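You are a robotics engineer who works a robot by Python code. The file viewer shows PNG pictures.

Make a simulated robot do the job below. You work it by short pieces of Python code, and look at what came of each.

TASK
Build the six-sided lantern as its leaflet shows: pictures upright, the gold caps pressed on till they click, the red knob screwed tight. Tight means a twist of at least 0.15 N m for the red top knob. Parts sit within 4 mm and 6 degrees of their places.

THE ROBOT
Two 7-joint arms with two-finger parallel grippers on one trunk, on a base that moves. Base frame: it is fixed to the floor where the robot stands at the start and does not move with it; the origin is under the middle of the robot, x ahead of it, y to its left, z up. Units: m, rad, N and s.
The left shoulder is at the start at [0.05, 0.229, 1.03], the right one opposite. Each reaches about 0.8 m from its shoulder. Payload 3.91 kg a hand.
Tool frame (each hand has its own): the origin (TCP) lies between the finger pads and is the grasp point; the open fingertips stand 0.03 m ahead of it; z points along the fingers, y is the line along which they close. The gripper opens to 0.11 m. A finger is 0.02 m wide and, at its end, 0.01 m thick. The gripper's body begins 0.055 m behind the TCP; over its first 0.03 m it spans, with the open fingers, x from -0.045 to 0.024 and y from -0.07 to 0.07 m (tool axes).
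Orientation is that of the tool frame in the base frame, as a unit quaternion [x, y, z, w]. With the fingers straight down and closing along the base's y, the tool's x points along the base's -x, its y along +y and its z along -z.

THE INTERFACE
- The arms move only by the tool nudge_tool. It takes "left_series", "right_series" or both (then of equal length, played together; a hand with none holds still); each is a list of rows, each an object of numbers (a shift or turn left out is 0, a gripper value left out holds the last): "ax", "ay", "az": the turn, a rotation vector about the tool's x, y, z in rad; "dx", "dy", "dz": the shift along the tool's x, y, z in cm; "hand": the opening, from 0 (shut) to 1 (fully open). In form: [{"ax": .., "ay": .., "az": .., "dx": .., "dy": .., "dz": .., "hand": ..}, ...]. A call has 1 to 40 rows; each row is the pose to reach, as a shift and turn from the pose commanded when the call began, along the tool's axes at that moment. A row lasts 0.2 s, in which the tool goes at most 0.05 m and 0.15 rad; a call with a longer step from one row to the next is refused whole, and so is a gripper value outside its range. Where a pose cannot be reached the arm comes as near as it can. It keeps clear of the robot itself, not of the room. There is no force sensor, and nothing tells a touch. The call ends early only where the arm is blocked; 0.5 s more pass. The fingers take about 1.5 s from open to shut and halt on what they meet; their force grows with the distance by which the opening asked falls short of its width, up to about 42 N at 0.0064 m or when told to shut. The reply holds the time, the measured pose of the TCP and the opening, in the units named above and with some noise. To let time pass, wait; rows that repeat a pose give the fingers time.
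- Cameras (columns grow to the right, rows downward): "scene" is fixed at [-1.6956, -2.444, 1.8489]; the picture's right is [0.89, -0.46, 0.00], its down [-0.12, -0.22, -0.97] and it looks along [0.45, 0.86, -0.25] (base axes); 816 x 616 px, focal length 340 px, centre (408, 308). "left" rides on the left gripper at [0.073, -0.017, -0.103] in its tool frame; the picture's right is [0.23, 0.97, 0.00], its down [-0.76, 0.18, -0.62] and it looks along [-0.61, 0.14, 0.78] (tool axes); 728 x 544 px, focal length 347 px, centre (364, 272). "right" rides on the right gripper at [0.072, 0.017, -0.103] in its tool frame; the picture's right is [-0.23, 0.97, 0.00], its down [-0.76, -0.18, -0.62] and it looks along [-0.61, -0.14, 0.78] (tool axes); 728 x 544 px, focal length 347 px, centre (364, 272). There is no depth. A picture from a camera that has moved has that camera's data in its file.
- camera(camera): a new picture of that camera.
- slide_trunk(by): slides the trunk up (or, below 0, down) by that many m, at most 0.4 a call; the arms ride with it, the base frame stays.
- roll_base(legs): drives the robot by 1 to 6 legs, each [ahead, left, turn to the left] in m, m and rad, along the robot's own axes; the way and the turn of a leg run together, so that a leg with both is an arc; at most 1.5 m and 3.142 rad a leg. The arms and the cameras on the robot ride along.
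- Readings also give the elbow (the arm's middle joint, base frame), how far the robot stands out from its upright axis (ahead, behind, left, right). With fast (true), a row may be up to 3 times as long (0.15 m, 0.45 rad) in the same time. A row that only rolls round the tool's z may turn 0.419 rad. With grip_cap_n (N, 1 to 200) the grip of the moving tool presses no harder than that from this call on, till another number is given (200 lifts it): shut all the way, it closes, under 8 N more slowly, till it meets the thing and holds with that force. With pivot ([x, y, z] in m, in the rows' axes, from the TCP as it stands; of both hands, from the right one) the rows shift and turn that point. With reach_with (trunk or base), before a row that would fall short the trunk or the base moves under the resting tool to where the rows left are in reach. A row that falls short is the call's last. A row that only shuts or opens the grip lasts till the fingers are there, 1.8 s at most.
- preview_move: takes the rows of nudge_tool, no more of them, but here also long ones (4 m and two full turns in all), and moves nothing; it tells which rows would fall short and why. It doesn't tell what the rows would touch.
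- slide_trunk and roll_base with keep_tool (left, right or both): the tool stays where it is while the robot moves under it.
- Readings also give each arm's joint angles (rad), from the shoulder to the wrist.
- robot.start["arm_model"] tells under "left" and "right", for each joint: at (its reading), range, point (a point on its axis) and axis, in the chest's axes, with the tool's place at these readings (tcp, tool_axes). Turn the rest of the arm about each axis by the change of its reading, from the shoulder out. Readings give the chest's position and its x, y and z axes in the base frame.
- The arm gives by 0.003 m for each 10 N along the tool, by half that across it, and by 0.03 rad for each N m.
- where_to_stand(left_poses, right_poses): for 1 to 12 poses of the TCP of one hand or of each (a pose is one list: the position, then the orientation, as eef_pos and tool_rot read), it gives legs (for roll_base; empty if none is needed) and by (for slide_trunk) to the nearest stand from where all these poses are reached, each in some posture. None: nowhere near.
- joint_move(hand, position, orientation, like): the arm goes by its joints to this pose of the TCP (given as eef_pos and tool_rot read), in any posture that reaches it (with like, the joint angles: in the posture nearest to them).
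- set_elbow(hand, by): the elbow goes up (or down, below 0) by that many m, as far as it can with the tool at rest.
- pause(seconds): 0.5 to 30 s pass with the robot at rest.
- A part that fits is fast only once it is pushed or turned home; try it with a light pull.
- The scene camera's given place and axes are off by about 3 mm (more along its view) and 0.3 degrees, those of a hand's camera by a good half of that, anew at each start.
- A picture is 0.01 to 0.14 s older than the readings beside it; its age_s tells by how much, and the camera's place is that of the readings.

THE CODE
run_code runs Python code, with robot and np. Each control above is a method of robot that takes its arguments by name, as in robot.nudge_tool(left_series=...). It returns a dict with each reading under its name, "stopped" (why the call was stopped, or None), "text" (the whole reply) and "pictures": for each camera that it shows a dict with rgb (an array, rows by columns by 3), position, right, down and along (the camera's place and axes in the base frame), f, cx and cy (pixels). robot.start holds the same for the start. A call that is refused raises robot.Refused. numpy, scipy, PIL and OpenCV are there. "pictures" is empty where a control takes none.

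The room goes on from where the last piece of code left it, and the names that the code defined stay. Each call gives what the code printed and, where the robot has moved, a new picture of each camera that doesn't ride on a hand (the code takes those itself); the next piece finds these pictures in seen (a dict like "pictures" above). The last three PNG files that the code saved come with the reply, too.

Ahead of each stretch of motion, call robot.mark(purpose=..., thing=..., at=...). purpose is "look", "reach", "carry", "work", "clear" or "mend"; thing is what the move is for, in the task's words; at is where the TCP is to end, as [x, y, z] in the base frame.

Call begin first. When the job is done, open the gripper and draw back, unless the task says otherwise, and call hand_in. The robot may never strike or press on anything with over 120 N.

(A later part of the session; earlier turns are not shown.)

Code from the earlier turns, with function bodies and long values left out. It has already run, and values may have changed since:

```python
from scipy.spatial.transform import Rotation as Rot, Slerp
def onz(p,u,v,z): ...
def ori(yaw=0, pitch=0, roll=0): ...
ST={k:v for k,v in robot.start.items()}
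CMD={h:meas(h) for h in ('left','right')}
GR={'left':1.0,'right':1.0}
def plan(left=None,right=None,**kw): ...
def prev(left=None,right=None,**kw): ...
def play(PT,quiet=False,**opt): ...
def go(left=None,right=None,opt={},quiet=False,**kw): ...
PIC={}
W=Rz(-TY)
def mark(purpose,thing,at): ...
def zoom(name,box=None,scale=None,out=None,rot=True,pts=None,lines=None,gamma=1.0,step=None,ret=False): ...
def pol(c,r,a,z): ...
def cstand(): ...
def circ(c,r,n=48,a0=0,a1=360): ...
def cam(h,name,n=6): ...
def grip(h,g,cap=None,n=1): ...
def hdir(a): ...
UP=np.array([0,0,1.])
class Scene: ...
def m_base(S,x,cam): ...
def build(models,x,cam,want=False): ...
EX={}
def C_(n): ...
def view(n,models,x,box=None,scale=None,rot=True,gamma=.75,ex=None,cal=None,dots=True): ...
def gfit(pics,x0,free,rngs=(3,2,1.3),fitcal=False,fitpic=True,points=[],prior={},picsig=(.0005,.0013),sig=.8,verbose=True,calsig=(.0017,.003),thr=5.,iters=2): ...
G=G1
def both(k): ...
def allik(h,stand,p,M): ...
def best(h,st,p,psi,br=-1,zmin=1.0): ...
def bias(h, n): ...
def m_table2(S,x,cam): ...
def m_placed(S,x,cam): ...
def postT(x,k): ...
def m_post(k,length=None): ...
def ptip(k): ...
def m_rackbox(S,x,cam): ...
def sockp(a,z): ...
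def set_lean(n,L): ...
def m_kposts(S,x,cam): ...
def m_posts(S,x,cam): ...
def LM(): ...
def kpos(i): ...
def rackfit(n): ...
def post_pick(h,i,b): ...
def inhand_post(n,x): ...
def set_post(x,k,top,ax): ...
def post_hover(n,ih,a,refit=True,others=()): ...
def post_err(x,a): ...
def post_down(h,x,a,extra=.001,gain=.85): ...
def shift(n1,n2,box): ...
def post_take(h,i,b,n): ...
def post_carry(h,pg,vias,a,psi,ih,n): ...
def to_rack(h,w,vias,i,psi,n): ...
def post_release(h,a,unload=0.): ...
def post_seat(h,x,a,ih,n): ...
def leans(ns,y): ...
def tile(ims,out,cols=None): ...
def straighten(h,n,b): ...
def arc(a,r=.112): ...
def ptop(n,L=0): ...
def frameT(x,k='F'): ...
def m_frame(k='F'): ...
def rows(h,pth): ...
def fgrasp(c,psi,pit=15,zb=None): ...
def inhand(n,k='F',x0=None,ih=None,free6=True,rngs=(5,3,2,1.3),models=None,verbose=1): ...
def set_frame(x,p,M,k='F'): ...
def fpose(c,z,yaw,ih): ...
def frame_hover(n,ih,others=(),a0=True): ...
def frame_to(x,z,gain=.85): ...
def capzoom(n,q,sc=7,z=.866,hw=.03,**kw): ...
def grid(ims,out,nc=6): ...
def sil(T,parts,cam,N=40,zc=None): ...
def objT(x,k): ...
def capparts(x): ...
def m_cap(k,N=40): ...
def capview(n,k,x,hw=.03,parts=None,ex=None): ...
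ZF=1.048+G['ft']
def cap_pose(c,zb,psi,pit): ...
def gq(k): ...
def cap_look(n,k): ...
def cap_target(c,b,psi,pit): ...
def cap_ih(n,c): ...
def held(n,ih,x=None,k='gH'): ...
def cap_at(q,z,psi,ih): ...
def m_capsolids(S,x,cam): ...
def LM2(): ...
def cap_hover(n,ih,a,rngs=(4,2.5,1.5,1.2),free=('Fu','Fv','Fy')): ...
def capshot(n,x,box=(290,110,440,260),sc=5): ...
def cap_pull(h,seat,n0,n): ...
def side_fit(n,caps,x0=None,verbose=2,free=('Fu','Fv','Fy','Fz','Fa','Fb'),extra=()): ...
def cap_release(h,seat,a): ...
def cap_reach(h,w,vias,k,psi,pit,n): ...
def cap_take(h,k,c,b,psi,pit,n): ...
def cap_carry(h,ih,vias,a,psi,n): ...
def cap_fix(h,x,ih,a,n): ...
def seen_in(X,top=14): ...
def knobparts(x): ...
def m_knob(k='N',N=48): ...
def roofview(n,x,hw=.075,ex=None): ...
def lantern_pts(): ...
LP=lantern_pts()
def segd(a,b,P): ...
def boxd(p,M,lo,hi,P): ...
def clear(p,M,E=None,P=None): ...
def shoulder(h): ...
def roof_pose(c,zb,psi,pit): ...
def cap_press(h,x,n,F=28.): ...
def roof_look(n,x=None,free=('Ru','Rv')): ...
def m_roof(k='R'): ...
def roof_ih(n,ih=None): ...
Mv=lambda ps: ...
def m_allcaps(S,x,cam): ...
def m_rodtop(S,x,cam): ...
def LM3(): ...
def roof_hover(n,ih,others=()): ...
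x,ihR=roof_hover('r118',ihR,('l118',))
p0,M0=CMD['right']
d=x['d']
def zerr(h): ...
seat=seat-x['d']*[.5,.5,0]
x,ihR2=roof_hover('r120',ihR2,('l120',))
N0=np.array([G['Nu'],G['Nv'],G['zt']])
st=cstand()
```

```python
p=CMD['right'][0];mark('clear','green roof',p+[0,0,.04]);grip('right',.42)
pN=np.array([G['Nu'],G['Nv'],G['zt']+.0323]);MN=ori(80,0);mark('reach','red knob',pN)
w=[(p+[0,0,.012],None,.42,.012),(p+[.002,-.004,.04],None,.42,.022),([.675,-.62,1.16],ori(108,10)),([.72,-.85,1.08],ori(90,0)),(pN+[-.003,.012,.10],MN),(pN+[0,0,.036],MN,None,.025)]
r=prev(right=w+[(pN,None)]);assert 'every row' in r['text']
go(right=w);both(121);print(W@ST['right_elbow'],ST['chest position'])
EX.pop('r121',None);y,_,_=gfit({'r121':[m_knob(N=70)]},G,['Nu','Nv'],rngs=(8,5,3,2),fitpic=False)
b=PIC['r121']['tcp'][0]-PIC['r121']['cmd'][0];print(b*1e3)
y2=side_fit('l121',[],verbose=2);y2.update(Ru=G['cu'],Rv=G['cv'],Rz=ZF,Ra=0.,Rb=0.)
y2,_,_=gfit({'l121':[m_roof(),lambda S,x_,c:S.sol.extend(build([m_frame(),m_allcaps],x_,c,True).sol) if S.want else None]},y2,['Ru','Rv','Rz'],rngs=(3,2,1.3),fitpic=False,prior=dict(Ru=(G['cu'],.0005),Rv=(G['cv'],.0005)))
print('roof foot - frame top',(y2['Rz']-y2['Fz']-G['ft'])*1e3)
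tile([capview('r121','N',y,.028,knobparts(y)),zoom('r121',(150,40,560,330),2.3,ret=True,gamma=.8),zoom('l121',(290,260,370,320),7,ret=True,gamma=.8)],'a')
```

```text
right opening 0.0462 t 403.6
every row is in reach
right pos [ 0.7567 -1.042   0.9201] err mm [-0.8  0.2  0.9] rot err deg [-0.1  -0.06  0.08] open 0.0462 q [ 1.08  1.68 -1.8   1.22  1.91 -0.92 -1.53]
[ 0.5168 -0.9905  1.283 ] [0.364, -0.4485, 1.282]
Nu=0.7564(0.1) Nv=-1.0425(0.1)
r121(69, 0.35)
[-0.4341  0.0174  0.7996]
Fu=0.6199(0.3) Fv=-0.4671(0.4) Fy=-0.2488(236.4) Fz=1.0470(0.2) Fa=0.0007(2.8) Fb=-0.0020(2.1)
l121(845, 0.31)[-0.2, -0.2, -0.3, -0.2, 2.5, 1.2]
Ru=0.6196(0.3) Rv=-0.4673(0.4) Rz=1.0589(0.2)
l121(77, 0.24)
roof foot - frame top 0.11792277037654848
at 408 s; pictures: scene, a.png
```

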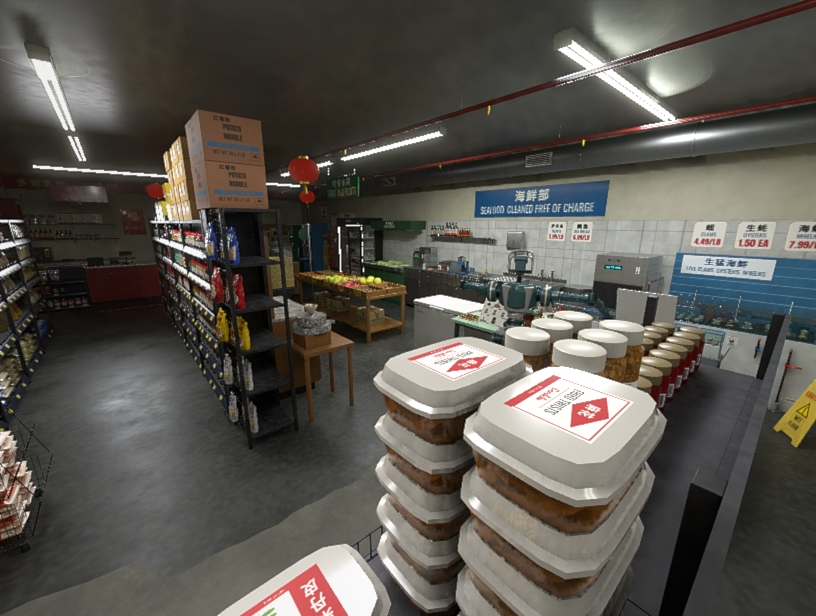

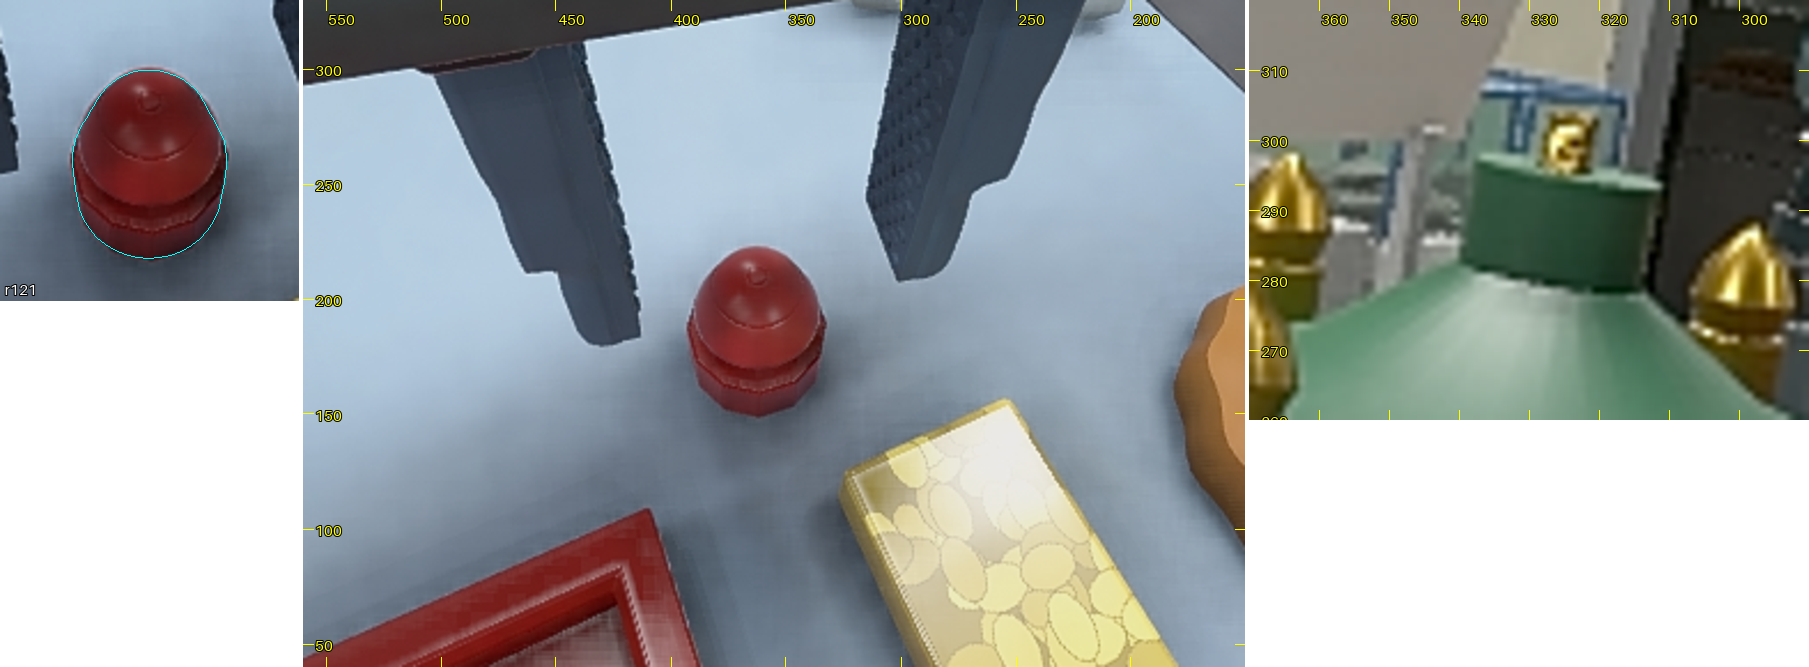

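```python
cam('right','r121b',12)
zoom('r121b',(322,140,402,232),10,out='a',gamma=.6)
for nm,q,z in[('tray',(410,109),.866),('bisc',(324,124),.863),('bisc',(254,156),.863)]: print(nm,np.round((onz(C_('r121'),*q,z)-[y['Nu'],y['Nv'],G['zt']])*1e3))
```

```text
tray [-33. -26.  15.]
bisc [  4. -34.  12.]
bisc [ 40. -34.  12.]
at 408 s; pictures: a.png
```

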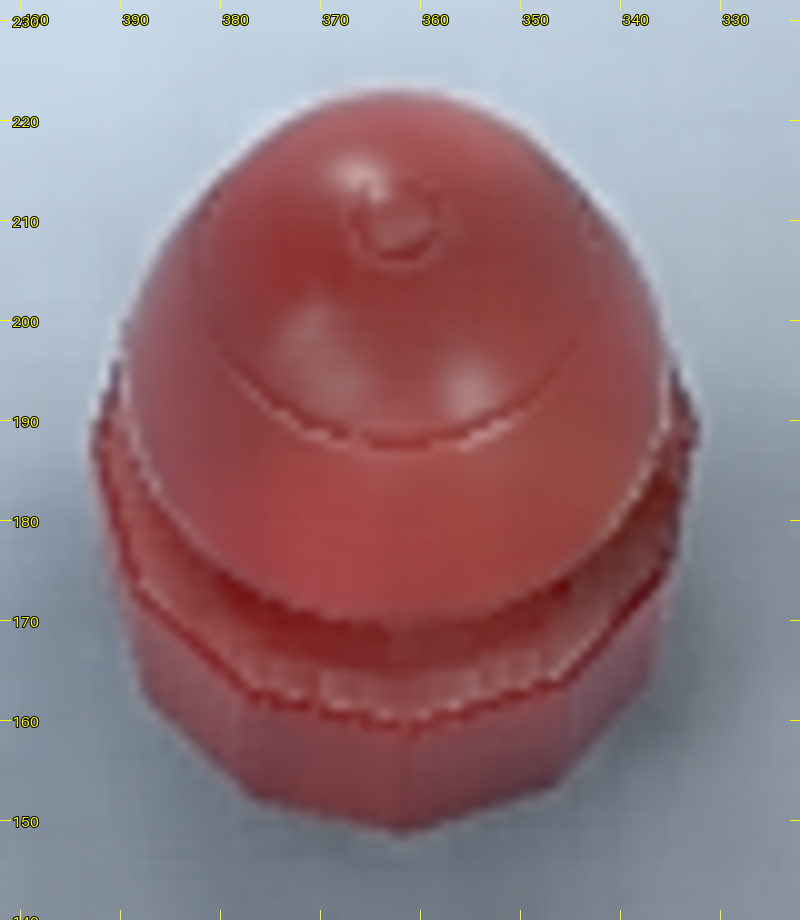

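```python
def m_knob2(k='N',top=True):
    def f(S,x,cam):
        T=objT(x,k);F=lambda X:np.array(X)@T[1].T+T[0];cp=T[1].T@(cam['position']-T[0]);a0=np.degrees(np.arctan2(cp[1],cp[0]));R=x['nR']
        i0=int(round((x['Na0']-x[k+'y'])/30)) if 'Na0' in x else 0
        for i in range(12):
            a=x[k+'y']+30*i;front=np.cos(np.radians(a+15-a0))>.15;p,q=pol((0,0),R,a,0),pol((0,0),R,a+30,0)
            for z in(0,x['nh']):
                if front: S.seg(F(p+[0,0,z]),F(q+[0,0,z]),5,'knob',.15)
        d=sil(T,[[(x['nr2'],x['nz2']),(x['nr3'],x['nz3']),(x['nr4'],x['nz4'])]],cam,40);S.curve(d,'dome')
    return f
y.update(nR=.0152,Ny=7.,nh=.0125,nr2=.013,nz2=.021,nr3=.0095,nz3=.029,nr4=.002,nz4=.034,Na=0.,Nb=0.)
y,_,_=gfit({'r121b':[m_knob2()]},y,['Nu','Nv','Ny'],rngs=(3,2),fitpic=False,thr=3)
y,_,_=gfit({'r121b':[m_knob2()]},y,['Nu','Nv','Ny','nR','nh','nr2','nz2','nr3'],rngs=(2,1.5,1.2),fitpic=False,thr=3,prior={k:(y[k],.001) for k in['nR','nh','nr2','nz2','nr3']})
view('r121b',[m_knob2()],y,(322,140,402,232),8,gamma=.6).save('a.png')
```

```text
Nu=0.7565(0.1) Nv=-1.0423(0.1) Ny=9.7165(1859.1)
r121b(100, 0.36)
Nu=0.7564(0.1) Nv=-1.0426(0.2) Ny=9.6583(1891.0) nR=0.0151(0.1) nh=0.0130(0.5) nr2=0.0129(0.1) nz2=0.0211(0.5) nr3=0.0100(0.2)
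r121b(92, 0.15)
at 408 s; pictures: a.png
```

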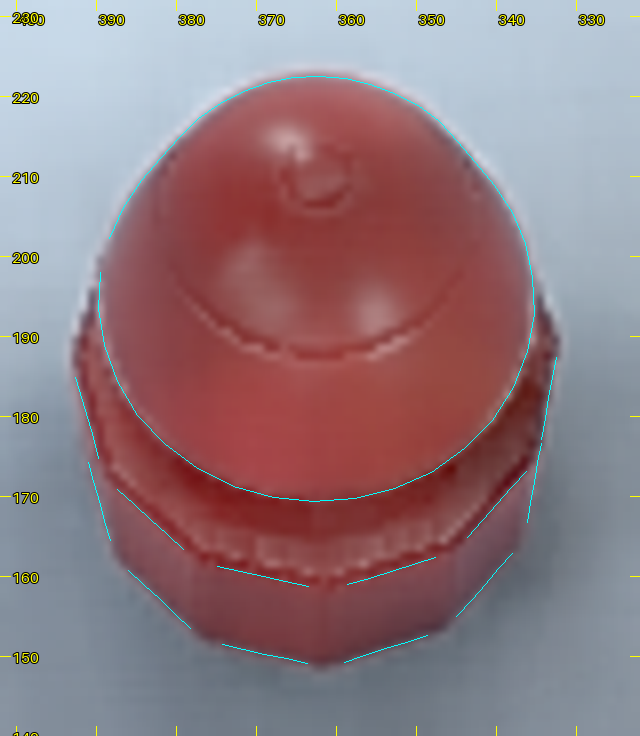

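```python
G.update({k:y[k] for k in['nR','nh','nr2','nz2','nr3','nz3','nr4','nz4','Ny','Na','Nb']})
p=np.array([y['Nu'],y['Nv'],G['zt']+.0325])-b*[.9,.9,.5];MN=ori(83,0)
go(right=[(p+[0,0,.024],MN,None,.012),(p,None,None,.012)],ease=False);cam('right','r122')
y,_,_=gfit({'r122':[m_knob2()]},y,['Nu','Nv','Ny'],rngs=(4,2.5,1.5),fitpic=False,thr=3)
t,M=PIC['r122']['tcp'];q=M.T@(objT(y,'N')[0]-t);print('knob foot in tool',q*1e3);assert abs(q[1])<.002
grip('right',0,cap=14);cam('right','r123')
y3,_,_=gfit({'r123':[m_knob2()]},y,['Nu','Nv'],rngs=(4,2.5,1.5),fitpic=False,thr=3)
t,M=PIC['r123']['tcp'];q3=M.T@(objT(y3,'N')[0]-t);print('knob foot in tool',q3*1e3)
tile([view('r122',[m_knob2()],y,(312,165,412,285),6,gamma=.6),view('r123',[m_knob2()],y3,(312,165,412,285),6,gamma=.6)],'a')
```

```text
right pos [ 0.7574 -1.0426  0.8836] err mm [0.6 0.  0.6] rot err deg [-0.22 -0.29 -0.32] open 0.0462 q [ 1.02  1.59 -1.87  1.14  2.03 -0.82 -1.64]
Nu=0.7580(0.1) Nv=-1.0424(0.1) Ny=10.0913(1614.8)
r122(98, 0.21)
knob foot in tool [-0.7034 -0.3635 32.9789]
right opening 0.0291 t 411.0
Nu=0.7577(0.1) Nv=-1.0423(0.1)
r123(64, 0.47)
knob foot in tool [-0.7055 -0.1241 32.7269]
at 411 s; pictures: scene, a.png
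```

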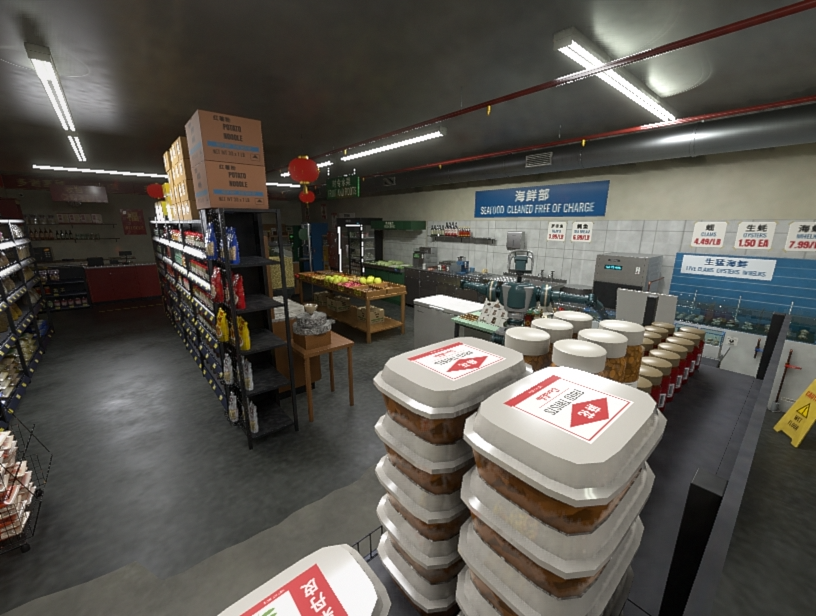

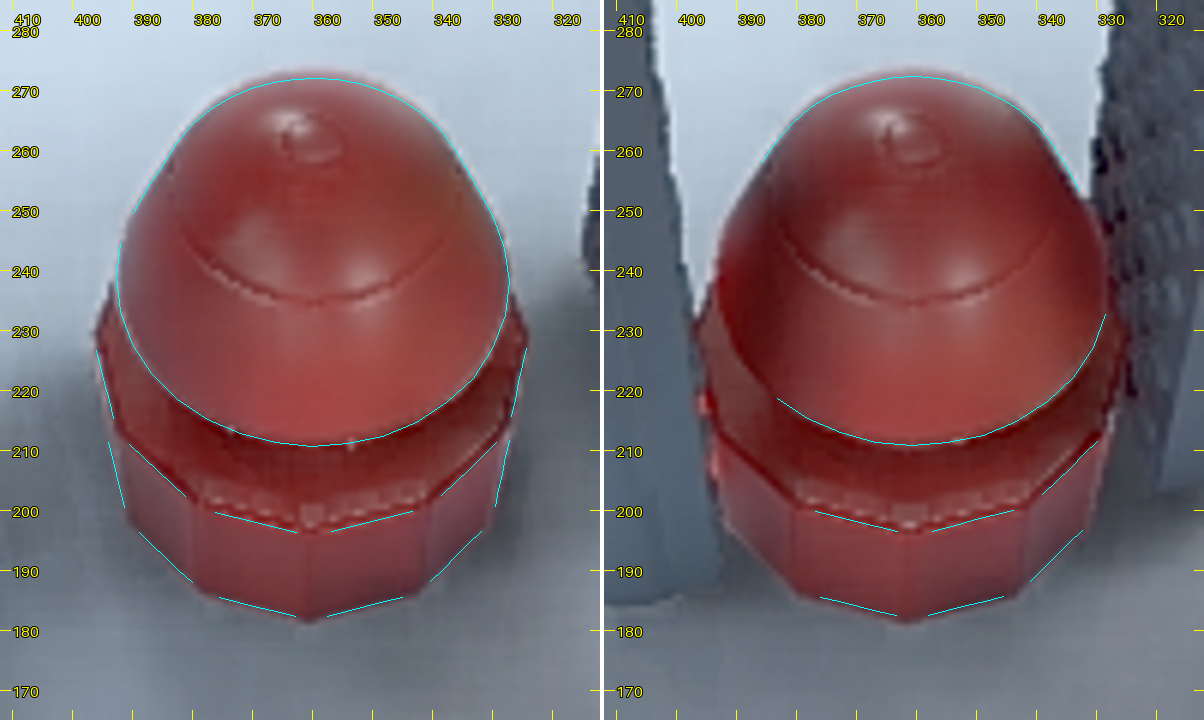

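```python
ax=M.T@UP;ax[1]=0;ihN=(np.array([q3[0],0,.0328]),ax/np.linalg.norm(ax));print(ihN)
def knob_at(z,psi,c=None,ih=None):
    ih=ih or ihN;M=ori(psi,0);c=[G['cu'],G['cv']] if c is None else c
    return np.array([c[0],c[1],z])-M@ih[0],M
ph,Mh=knob_at(1.1205,262);p=CMD['right'][0]
wr=[(p+[0,0,.05],None,None,.025),([.725,-.86,1.07],ori(130,0)),([.675,-.62,1.17],ori(205,0)),([.632,-.50,1.172],ori(255,0)),(ph+[.002,-.004,.011],Mh,None,.02),(ph,Mh,None,.008)]
# left: finger ends on the edge of the base's upper plate, side 120
ML_=ori(-60,30);edge=pol((G['cu'],G['cv']),G['ru']*np.cos(np.pi/6),120,G['zt']+G['h2'])+hdir(210)*.015
pHold=edge-ML_@np.array([-.005,0,.030])
wl=[([.515,-.27,1.04],ori(-64,36),.3),(pHold-ML_[:,2]*.06,ML_,.3),(pHold-ML_[:,2]*.015,ML_,.3,.015)]
LF=np.array([[.58+.15*t,v,.851+.265*t] for t in np.linspace(0,1,15) for v in(-.30,-.25,-.2,-.15)])
PT=plan(wl,wr,w=.14)
LPu=LP[LP[:,2]>.9]
for (p,M,g),(p2,M2,g2) in list(zip(PT['left'],PT['right']))[::2]: print(np.round(p,3),clear(p,M,P=LPu),clear(p,M,P=LF),np.round(p2,3))
print(pHold,clear(pHold,ML_,P=LPu),clear(pHold,ML_,P=LF),best('left',cstand(),pHold,ML_))
r=prev(left=wl,right=wr,w=.14);print(len(PT['left']))
```

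```text
(array([-0.0007,  0.    ,  0.0328]), array([ 0.0034,  0.    , -1.    ]))
[ 0.529 -0.246  1.104] {'body': 0.18, 'back': 0.206, 'fing': 0.124} {'body': 0.145, 'back': 0.16, 'fing': 0.115} [ 0.757 -1.043  0.895]
[ 0.524 -0.254  1.083] {'body': 0.164, 'back': 0.187, 'fing': 0.117} {'body': 0.14, 'back': 0.156, 'fing': 0.109} [ 0.754 -1.028  0.944]
[ 0.52  -0.262  1.062] {'body': 0.15, 'back': 0.169, 'fing': 0.113} {'body': 0.135, 'back': 0.152, 'fing': 0.102} [ 0.744 -0.967  0.99 ]
[ 0.515 -0.27   1.04 ] {'body': 0.138, 'back': 0.153, 'fing': 0.113} {'body': 0.129, 'back': 0.148, 'fing': 0.096} [ 0.733 -0.906  1.036]
[ 0.519 -0.285  1.024] {'body': 0.119, 'back': 0.131, 'fing': 0.099} {'body': 0.117, 'back': 0.135, 'fing': 0.085} [ 0.722 -0.847  1.075]
[ 0.523 -0.301  1.007] {'body': 0.101, 'back': 0.11, 'fing': 0.084} {'body': 0.107, 'back': 0.124, 'fing': 0.073} [ 0.712 -0.797  1.096]
[ 0.526 -0.316  0.99 ] {'body': 0.083, 'back': 0.09, 'fing': 0.069} {'body': 0.094, 'back': 0.111, 'fing': 0.062} [ 0.701 -0.746  1.117]
[ 0.53  -0.332  0.973] {'body': 0.069, 'back': 0.072, 'fing': 0.054} {'body': 0.081, 'back': 0.099, 'fing': 0.054} [ 0.691 -0.696  1.138]
[ 0.534 -0.347  0.957] {'body': 0.054, 'back': 0.053, 'fing': 0.039} {'body': 0.072, 'back': 0.089, 'fing': 0.05} [ 0.68  -0.646  1.159]
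[ 0.536 -0.352  0.948] {'body': 0.048, 'back': 0.049, 'fing': 0.035} {'body': 0.067, 'back': 0.083, 'fing': 0.049} [ 0.668 -0.601  1.17 ]
[ 0.539 -0.356  0.941] {'body': 0.044, 'back': 0.046, 'fing': 0.03} {'body': 0.062, 'back': 0.079, 'fing': 0.048} [ 0.655 -0.563  1.171]
[ 0.541 -0.36   0.933] {'body': 0.039, 'back': 0.041, 'fing': 0.026} {'body': 0.057, 'back': 0.074, 'fing': 0.047} [ 0.641 -0.526  1.172]
[ 0.543 -0.363  0.926] {'body': 0.035, 'back': 0.038, 'fing': 0.025} {'body': 0.052, 'back': 0.069, 'fing': 0.047} [ 0.628 -0.488  1.169]
[ 0.545 -0.367  0.918] {'body': 0.032, 'back': 0.033, 'fing': 0.025} {'body': 0.047, 'back': 0.064, 'fing': 0.047} [ 0.621 -0.468  1.157]
[ 0.5493 -0.3747  0.9033] {'body': 0.023, 'back': 0.025, 'fing': 0.025} {'body': 0.037, 'back': 0.055, 'fing': 0.047} (0.54, array([ 0.28,  0.38, -0.84,  1.97,  0.74, -1.39, -0.53]), array([ 0.24, -0.16,  1.  ]))
every row is in reach
28
at 411 s; pictures: scene
```

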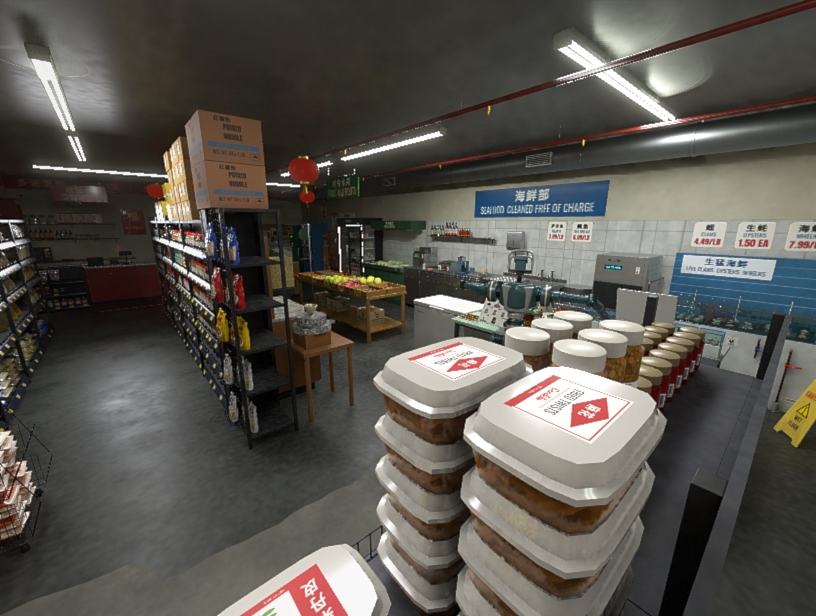

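```python
mark('carry','red knob',ph-[0,0,.015])
play(PT);both(124);print(W@ST['left_elbow'],W@ST['right_elbow'],ST['chest position'])
G.update(Ru=G['cu']-.0002,Rv=G['cv'],Rz=ZF,Ra=0.,Rb=0.)
def knob_hover(n,ih=None,free=('Fu','Fv','Fy','Ru','Rv')):
    ih=ih or ihN;EX.pop(n,None);x=held(n,ih,k='N');T=objT(x,'N');S=Scene();S.want=True;S.solid(circ((0,0,0),.0162,12,0,330),-.001,.036,T);sol=S.sol
    md=LM3()[:-1]+[m_roof(),lambda S,x_,c:S.sol.extend(sol) if S.want else None]
    pr=dict(Fu=(G['Fu'],.0005),Fv=(G['Fv'],.0005),Fy=(G['Fy'],.5),Ru=(G['Ru'],.0004),Rv=(G['Rv'],.0004),a0=(G['a0'],1.),cu=(G['cu'],.001),cv=(G['cv'],.001))
    x,_,ex=gfit({n:md},G,list(free),prior=pr,rngs=(4,2.5,1.5,1.2),verbose=2,picsig=(.0008,.002));EX.update(ex)
    x=held(n,ih,x,k='N');T=objT(x,'N');x['d']=T[0]-[x['cu'],x['cv'],ZF+G['Rz2']];x['md']=md
    t,M=PIC[n]['tcp'];e=np.degrees(Rot.from_matrix(M@PIC[n]['cmd'][1].T).as_rotvec())
    print('knob foot - hub top mm',np.round(x['d']*1e3,2),'vs roof',np.round((T[0]-objT(x,'R')[0])[:2]*1e3,2),'lean',np.round(np.degrees(T[1][:2,2]),2),'read-cmd',np.round((t-PIC[n]['cmd'][0])*1e3,2),np.round(e,2));return x
x=knob_hover('r124')
y,_,ex=gfit({'l124':[m_base,m_placed,m_posts,m_table2]},G,['cu','cv','a0'],prior=dict(cu=(G['cu'],.0003),cv=(G['cv'],.0003),a0=(0,.1)),rngs=(5,3,2,1.3),verbose=2,picsig=(.001,.002));EX.update(ex);bl=bias('left','l124');print('left bias',bl*1e3)
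tile([view('r124',x['md'],x,(200,20,530,300),2.7),view('l124',[m_base,m_placed,m_posts],y,(150,100,560,340),2.4)],'a')
```

```text
left pos [ 0.5449 -0.3683  0.9175] err mm [-0.7 -0.1  1.2] rot err deg [-0.29 -0.14  0.24] open 0.0332 q [ 1.31  0.57 -2.01  2.02  0.99 -0.65  0.18]
right pos [ 0.6205 -0.4655  1.1528] err mm [ 0.4  0.9 -0.5] rot err deg [-0.09 -0.06  0.11] open 0.0291 q [ 1.55  0.64 -1.34  2.12  1.67 -1.77 -2.64]
[ 0.3701 -0.0409  1.2067] [ 0.7056 -0.746   1.2816] [0.3651, -0.4476, 1.2836]
Fu=0.6199(0.2) Fv=-0.4673(0.2) Fy=-0.2116(74.7) Ru=0.6195(0.2) Rv=-0.4671(0.2)
r124(366, 0.29)[0.3, -0.3, 0.1, -1.0, -1.3, -0.1]
knob foot - hub top mm [ 0.15  1.13 14.72] vs roof [0.64 1.11] lean [0.03 0.34] read-cmd [-0.04  1.2  -0.41] [-0.12 -0.08  0.09]
cu=0.6194(0.2) cv=-0.4672(0.3) a0=0.0015(84.6)
l124(125, 0.39)[-0.0, -0.8, -1.4, -0.1, -2.2, -1.8]
left bias [-2.1773  0.4581  1.0937]
at 418 s; pictures: scene, a.png
```

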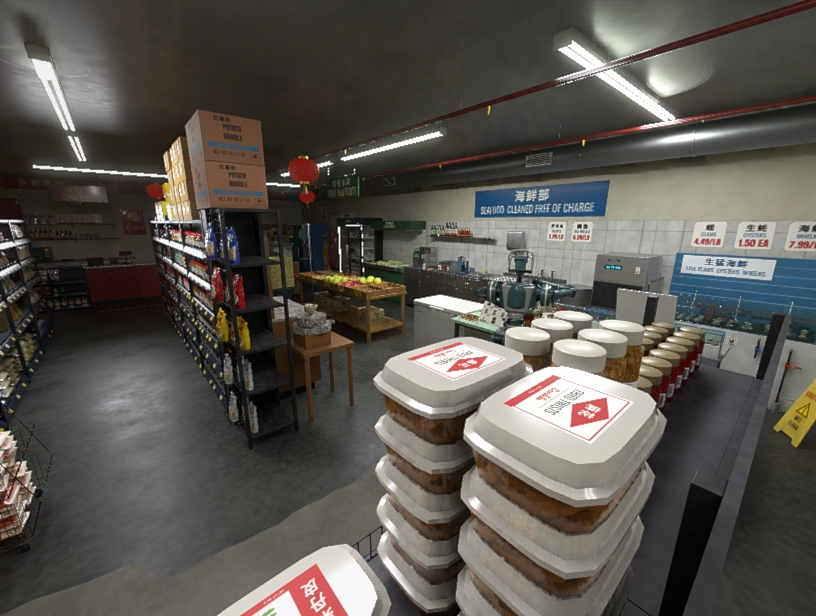

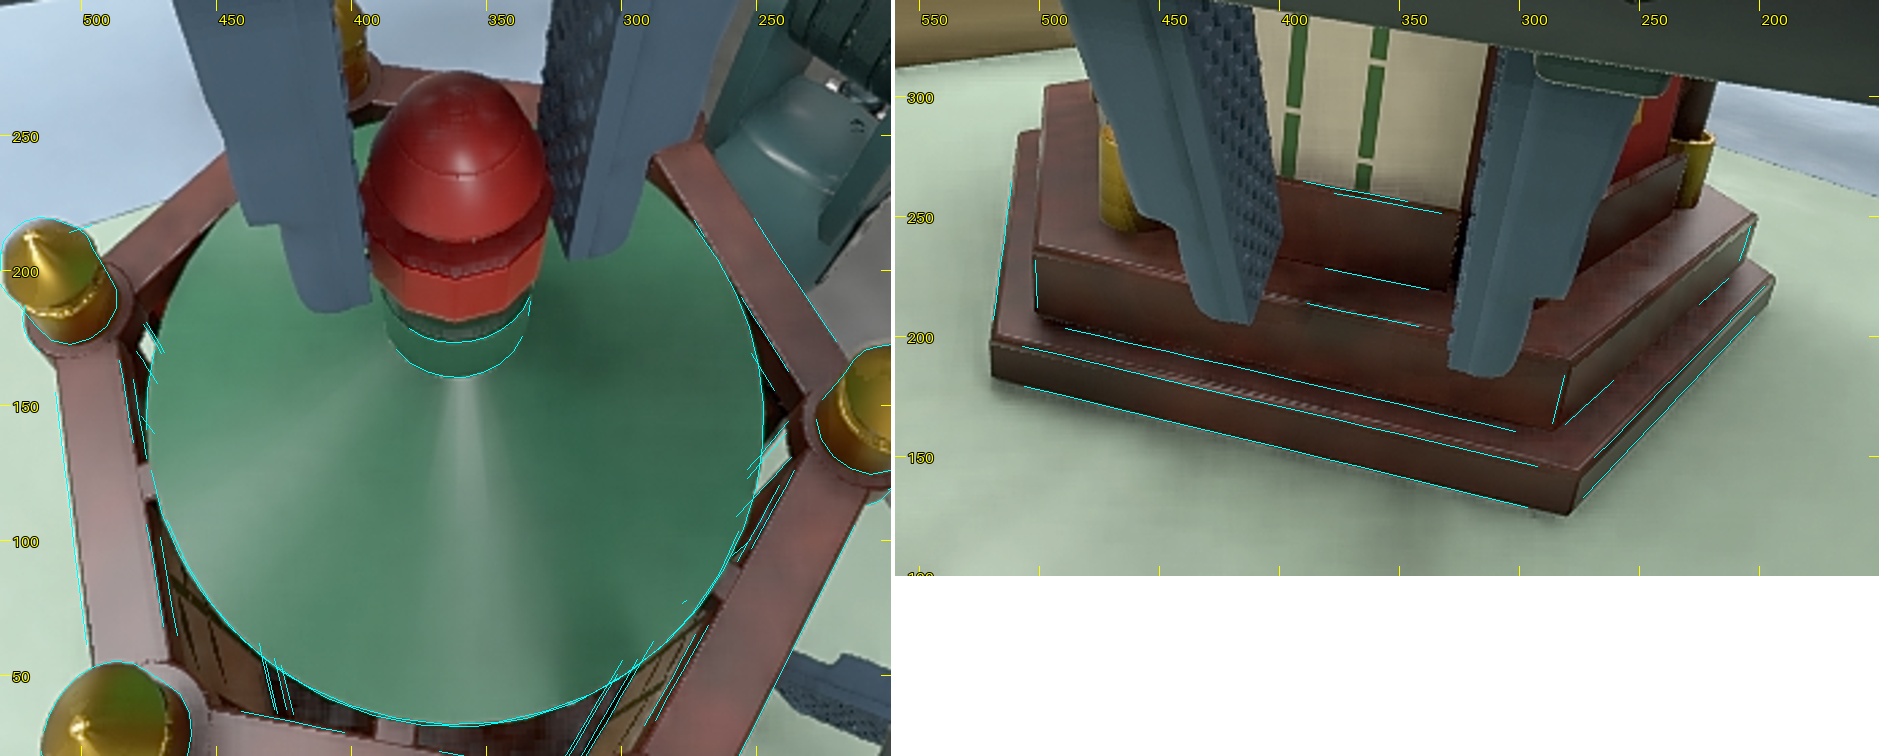

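```python
G.update(cu=.6197)
ov=ML_@np.diag([.00015,.00015,.0003])@ML_.T@np.array([0,0,-10.]);pc=pHold-bl
p0,M0=CMD['right'];d=x['d']+[.0003,0,0];home=p0-d*[.95,.95,1]   # command for the knob's foot on the roof's hub
D=Rot.from_rotvec(np.cross(objT(x,'N')[1][:,2],UP)*.6).as_matrix()
mark('work','red knob',home)
wl=[(pc+[0,0,.003],None,None,.005),(pc,None,None,.002),(pc+ov,None,None,.002)]
wr=[(home+[0,0,.0125],None,None,.002),(home+[0,0,.0065],None,None,.002)]
go(left=wl,right=wr,ease=False);both(125)
x=knob_hover('r125')
y,_,ex=gfit({'l125':[m_base,m_placed,m_posts,m_table2]},G,['cu','cv','a0'],prior=dict(cu=(G['cu'],.0003),cv=(G['cv'],.0003),a0=(0,.1)),rngs=(5,3,2,1.3),verbose=2,picsig=(.001,.002));EX.update(ex);print('left bias',bias('left','l125')*1e3)
tile([zoom('r125',(300,140,420,290),5,ret=True,gamma=.7),view('l125',[m_base,m_placed,m_posts],y,(150,100,560,340),2.4)],'a')
```

```text
left pos [ 0.5503 -0.3757  0.9047] err mm [-1.5 -0.   5.1] rot err deg [-0.53 -0.14  0.05] open 0.0332 q [ 1.28  0.53 -2.    1.97  0.98 -0.64  0.18]
right pos [ 0.6197 -0.467   1.1449] err mm [ 0.1  0.5 -0.2] rot err deg [-0.09 -0.06  0.11] open 0.0291 q [ 1.53  0.65 -1.35  2.13  1.65 -1.76 -2.64]
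Fu=0.6199(0.2) Fv=-0.4672(0.2) Fy=-0.2379(74.1) Ru=0.6196(0.2) Rv=-0.4671(0.2)
r125(351, 0.31)[-0.0, -0.3, 0.2, -1.4, -0.2, 0.7]
knob foot - hub top mm [-0.11 -0.27  6.92] vs roof [ 0.01 -0.3 ] lean [0.02 0.36] read-cmd [ 0.05  0.93 -0.01] [-0.09 -0.02  0.07]
cu=0.6191(0.2) cv=-0.4672(0.3) a0=-0.0119(83.4)
l125(100, 0.24)[-0.0, -0.2, -0.8, -0.1, -1.9, -2.5]
left bias [-2.0107 -0.0837  5.2661]
at 419 s; pictures: scene, a.png
```

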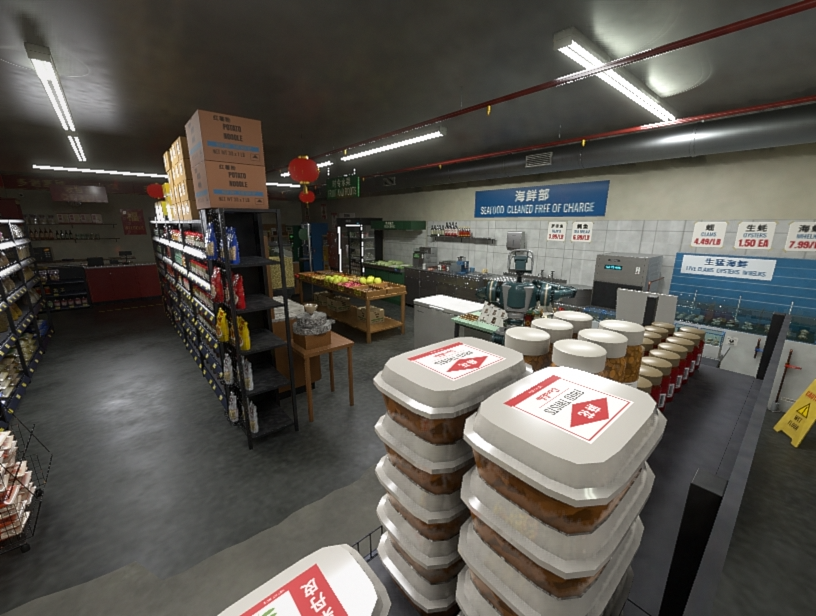

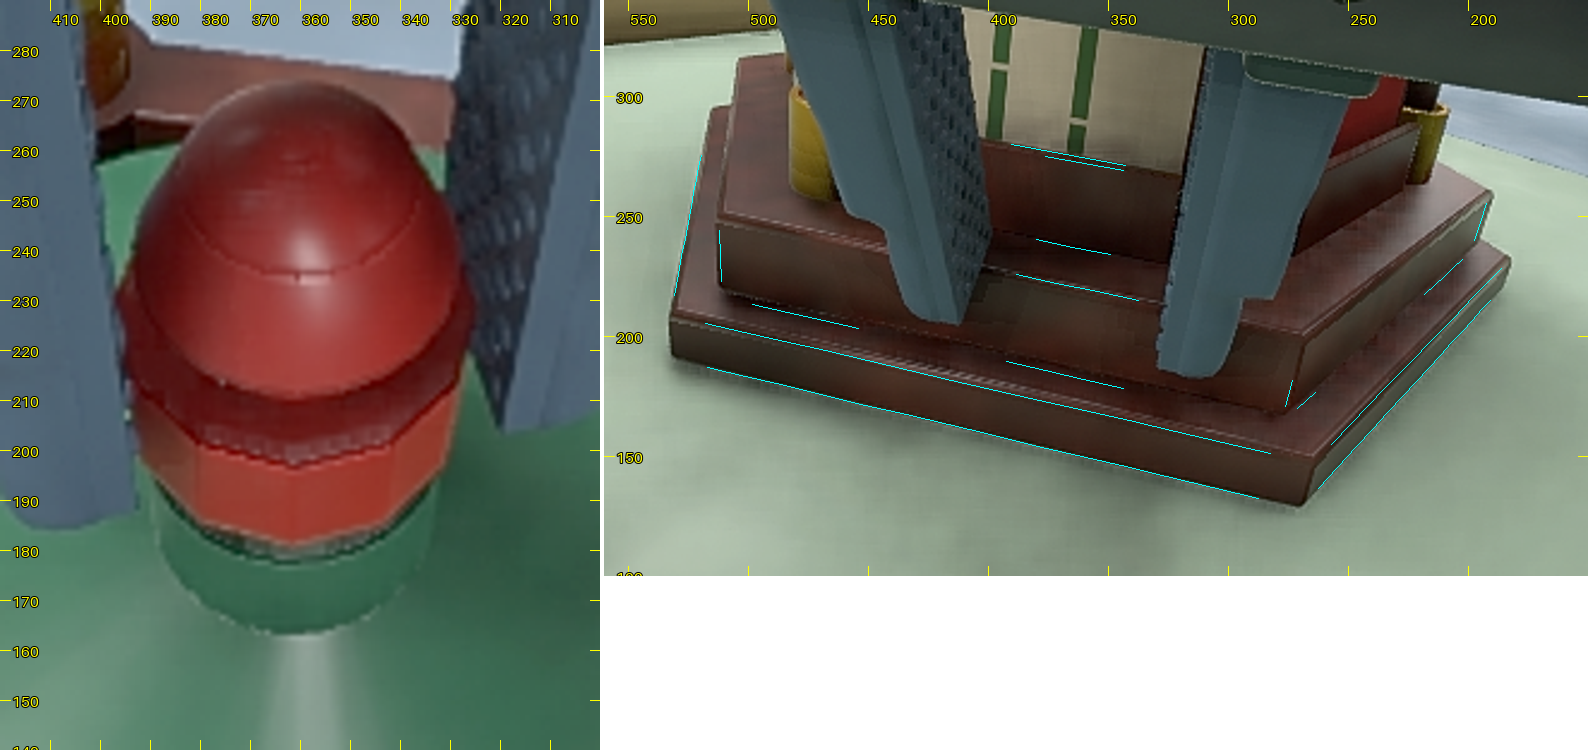

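```python
go(right=[(home+[0,0,.002],None,None,.0015)],ease=False);cam('right','r126')
x=knob_hover('r126');print('knob in hand',shift('r125','r126',(338,184,384,232)))
tile([zoom(n,(300,140,420,290),5,ret=True,gamma=.7) for n in('r125','r126')],'a')
```

```text
right pos [ 0.6202 -0.466   1.1425] err mm [0.5 1.5 1.9] rot err deg [-0.19 -0.13  0.11] open 0.0291 q [ 1.52  0.65 -1.35  2.13  1.64 -1.76 -2.64]
Fu=0.6198(0.2) Fv=-0.4670(0.2) Fy=-0.1971(75.2) Ru=0.6195(0.2) Rv=-0.4669(0.2)
r126(346, 0.31)[0.4, 0.2, 0.1, -1.3, -1.3, -0.6]
knob foot - hub top mm [-0.06 -0.35  5.18] vs roof [ 0.18 -0.52] lean [-0.04  0.39] read-cmd [-0.01  1.26  2.37] [-0.16 -0.17  0.05]
knob in hand (array([0.26, 0.13]), 0.971)
at 420 s; pictures: scene, a.png
```

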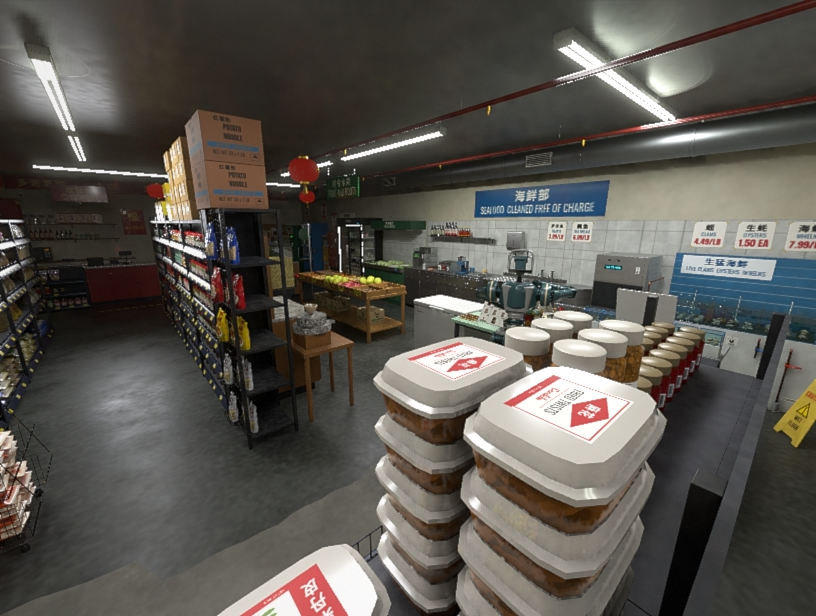

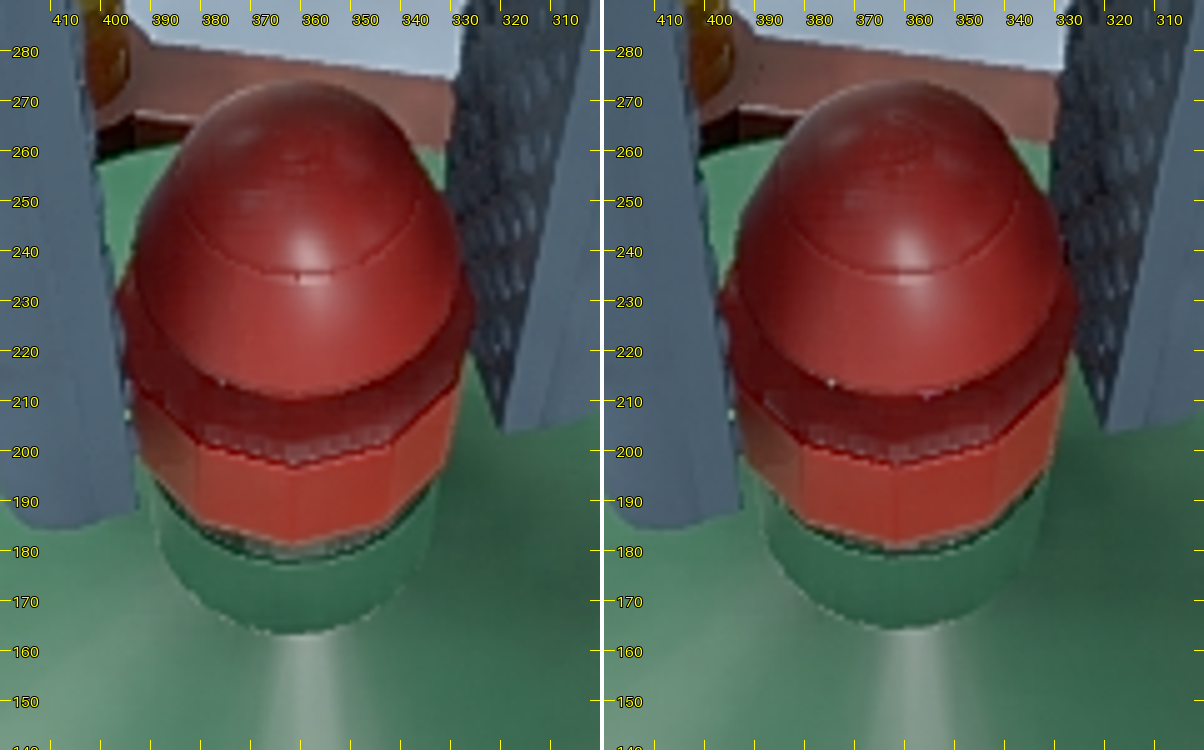

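```python
AX=CMD['right'][0]+CMD['right'][1]@ihN[0];PSI=262.
def screw(dpsi,dz,rate=.22,hand=None,dxy=(0,0)):
    global AX,PSI
    for rt in(rate,.14):
        n=int(np.ceil(abs(np.radians(dpsi))/rt))+1;sp=np.ones(n);sp[0]=sp[-1]=.5;s=np.cumsum(sp)/sp.sum()
        pts=[]
        for t in s:
            M=ori(PSI+dpsi*t,0);pts.append((AX+np.array([dxy[0],dxy[1],dz])*t-M@ihN[0],M,GR['right'] if hand is None else hand))
        try: play({'right':pts});break
        except robot.Refused as e: print('refused',str(e)[:200])
    AX=AX+[dxy[0],dxy[1],dz];PSI+=dpsi
screw(-150,-.001,dxy=(0,.0003));both(127)
x=knob_hover('r127');print('knob in hand',shift('r126','r127',(338,184,384,232)),'base',shift('l125','l127',(190,130,530,260)))
tile([zoom(n,(300,140,420,290),5,ret=True,gamma=.7) for n in('r126','r127')],'a')
```

```text
right pos [ 0.6201 -0.4678  1.143 ] err mm [0.2 0.8 3.4] rot err deg [-0.31 -0.19  0.23] open 0.0291 q [ 1.6   0.66 -1.42  2.13  1.68 -1.7  -0.04]
Fu=0.6196(0.2) Fv=-0.4675(0.1) Fy=-0.0884(73.9) Ru=0.6194(0.2) Rv=-0.4672(0.1)
r127(442, 0.33)[0.1, -0.4, 0.3, -1.2, 0.3, -0.0]
knob foot - hub top mm [0.14 0.13 4.5 ] vs roof [0.46 0.21] lean [0.   0.04] read-cmd [0.35 1.03 3.21] [-0.28 -0.09  0.26]
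knob in hand (array([-2.86,  1.48]), 0.733) base (array([-0.03,  0.08]), 0.998)
at 423 s; pictures: scene, a.png
```

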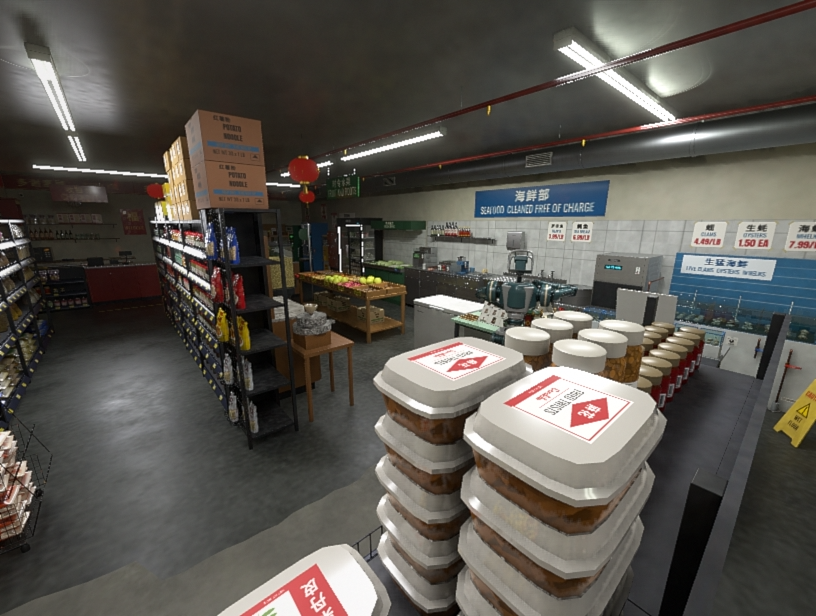

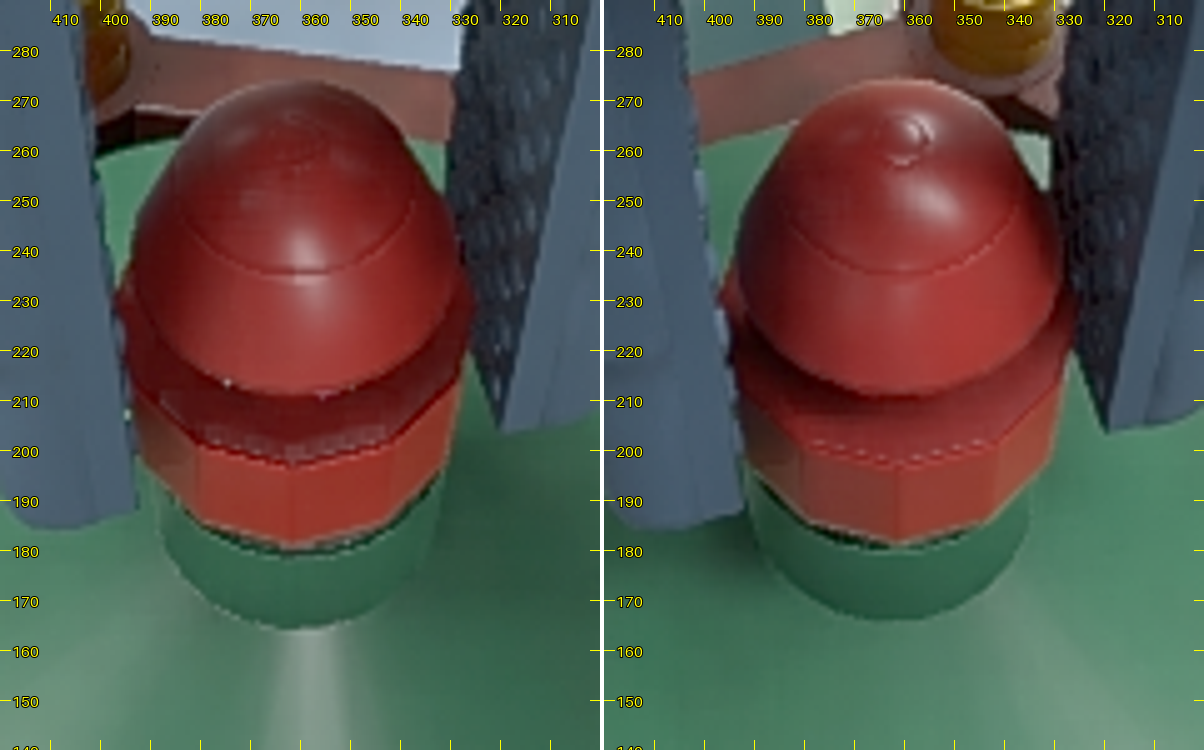

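```python
print(ST["right joints allow a turn about the tool's z of"])
screw(-165,0.);both(128)
x=knob_hover('r128');print('base',shift('l125','l128',(190,130,530,260)),ST["right joints allow a turn about the tool's z of"])
for n in('r125','r126','r127','r128'): print(n,np.round(PIC[n]['tcp'][0]*1e3,2),PIC[n]['open'])
tile([zoom(n,(300,140,420,290),5,ret=True,gamma=.7) for n in('r126','r127','r128')],'a')
```

```text
[2.967, -2.967]
right pos [ 0.6197 -0.467   1.1415] err mm [0.6 0.3 1.9] rot err deg [-0.35  0.09 -0.24] open 0.0291 q [ 1.69  0.67 -1.53  2.13  1.72 -1.62  2.84]
Fu=0.6198(0.2) Fv=-0.4669(0.2) Fy=-0.3331(76.9) Ru=0.6195(0.2) Rv=-0.4669(0.2)
r128(385, 0.33)[0.4, -0.3, 0.1, -0.3, -0.1, 0.9]
knob foot - hub top mm [ 0.35 -0.31  3.71] vs roof [ 0.58 -0.51] lean [-0.04  0.5 ] read-cmd [0.2  0.4  2.29] [-0.34  0.1  -0.15]
base (array([-0.11,  0.08]), 0.997) [0.175, -5.76]
r125 [ 619.73 -466.54 1145.08] 0.0291
r126 [ 619.66 -466.22 1142.95] 0.0291
r127 [ 620.19 -467.49 1142.8 ] 0.0291
r128 [ 619.35 -466.91 1141.88] 0.0291
at 426 s; pictures: scene, a.png
```

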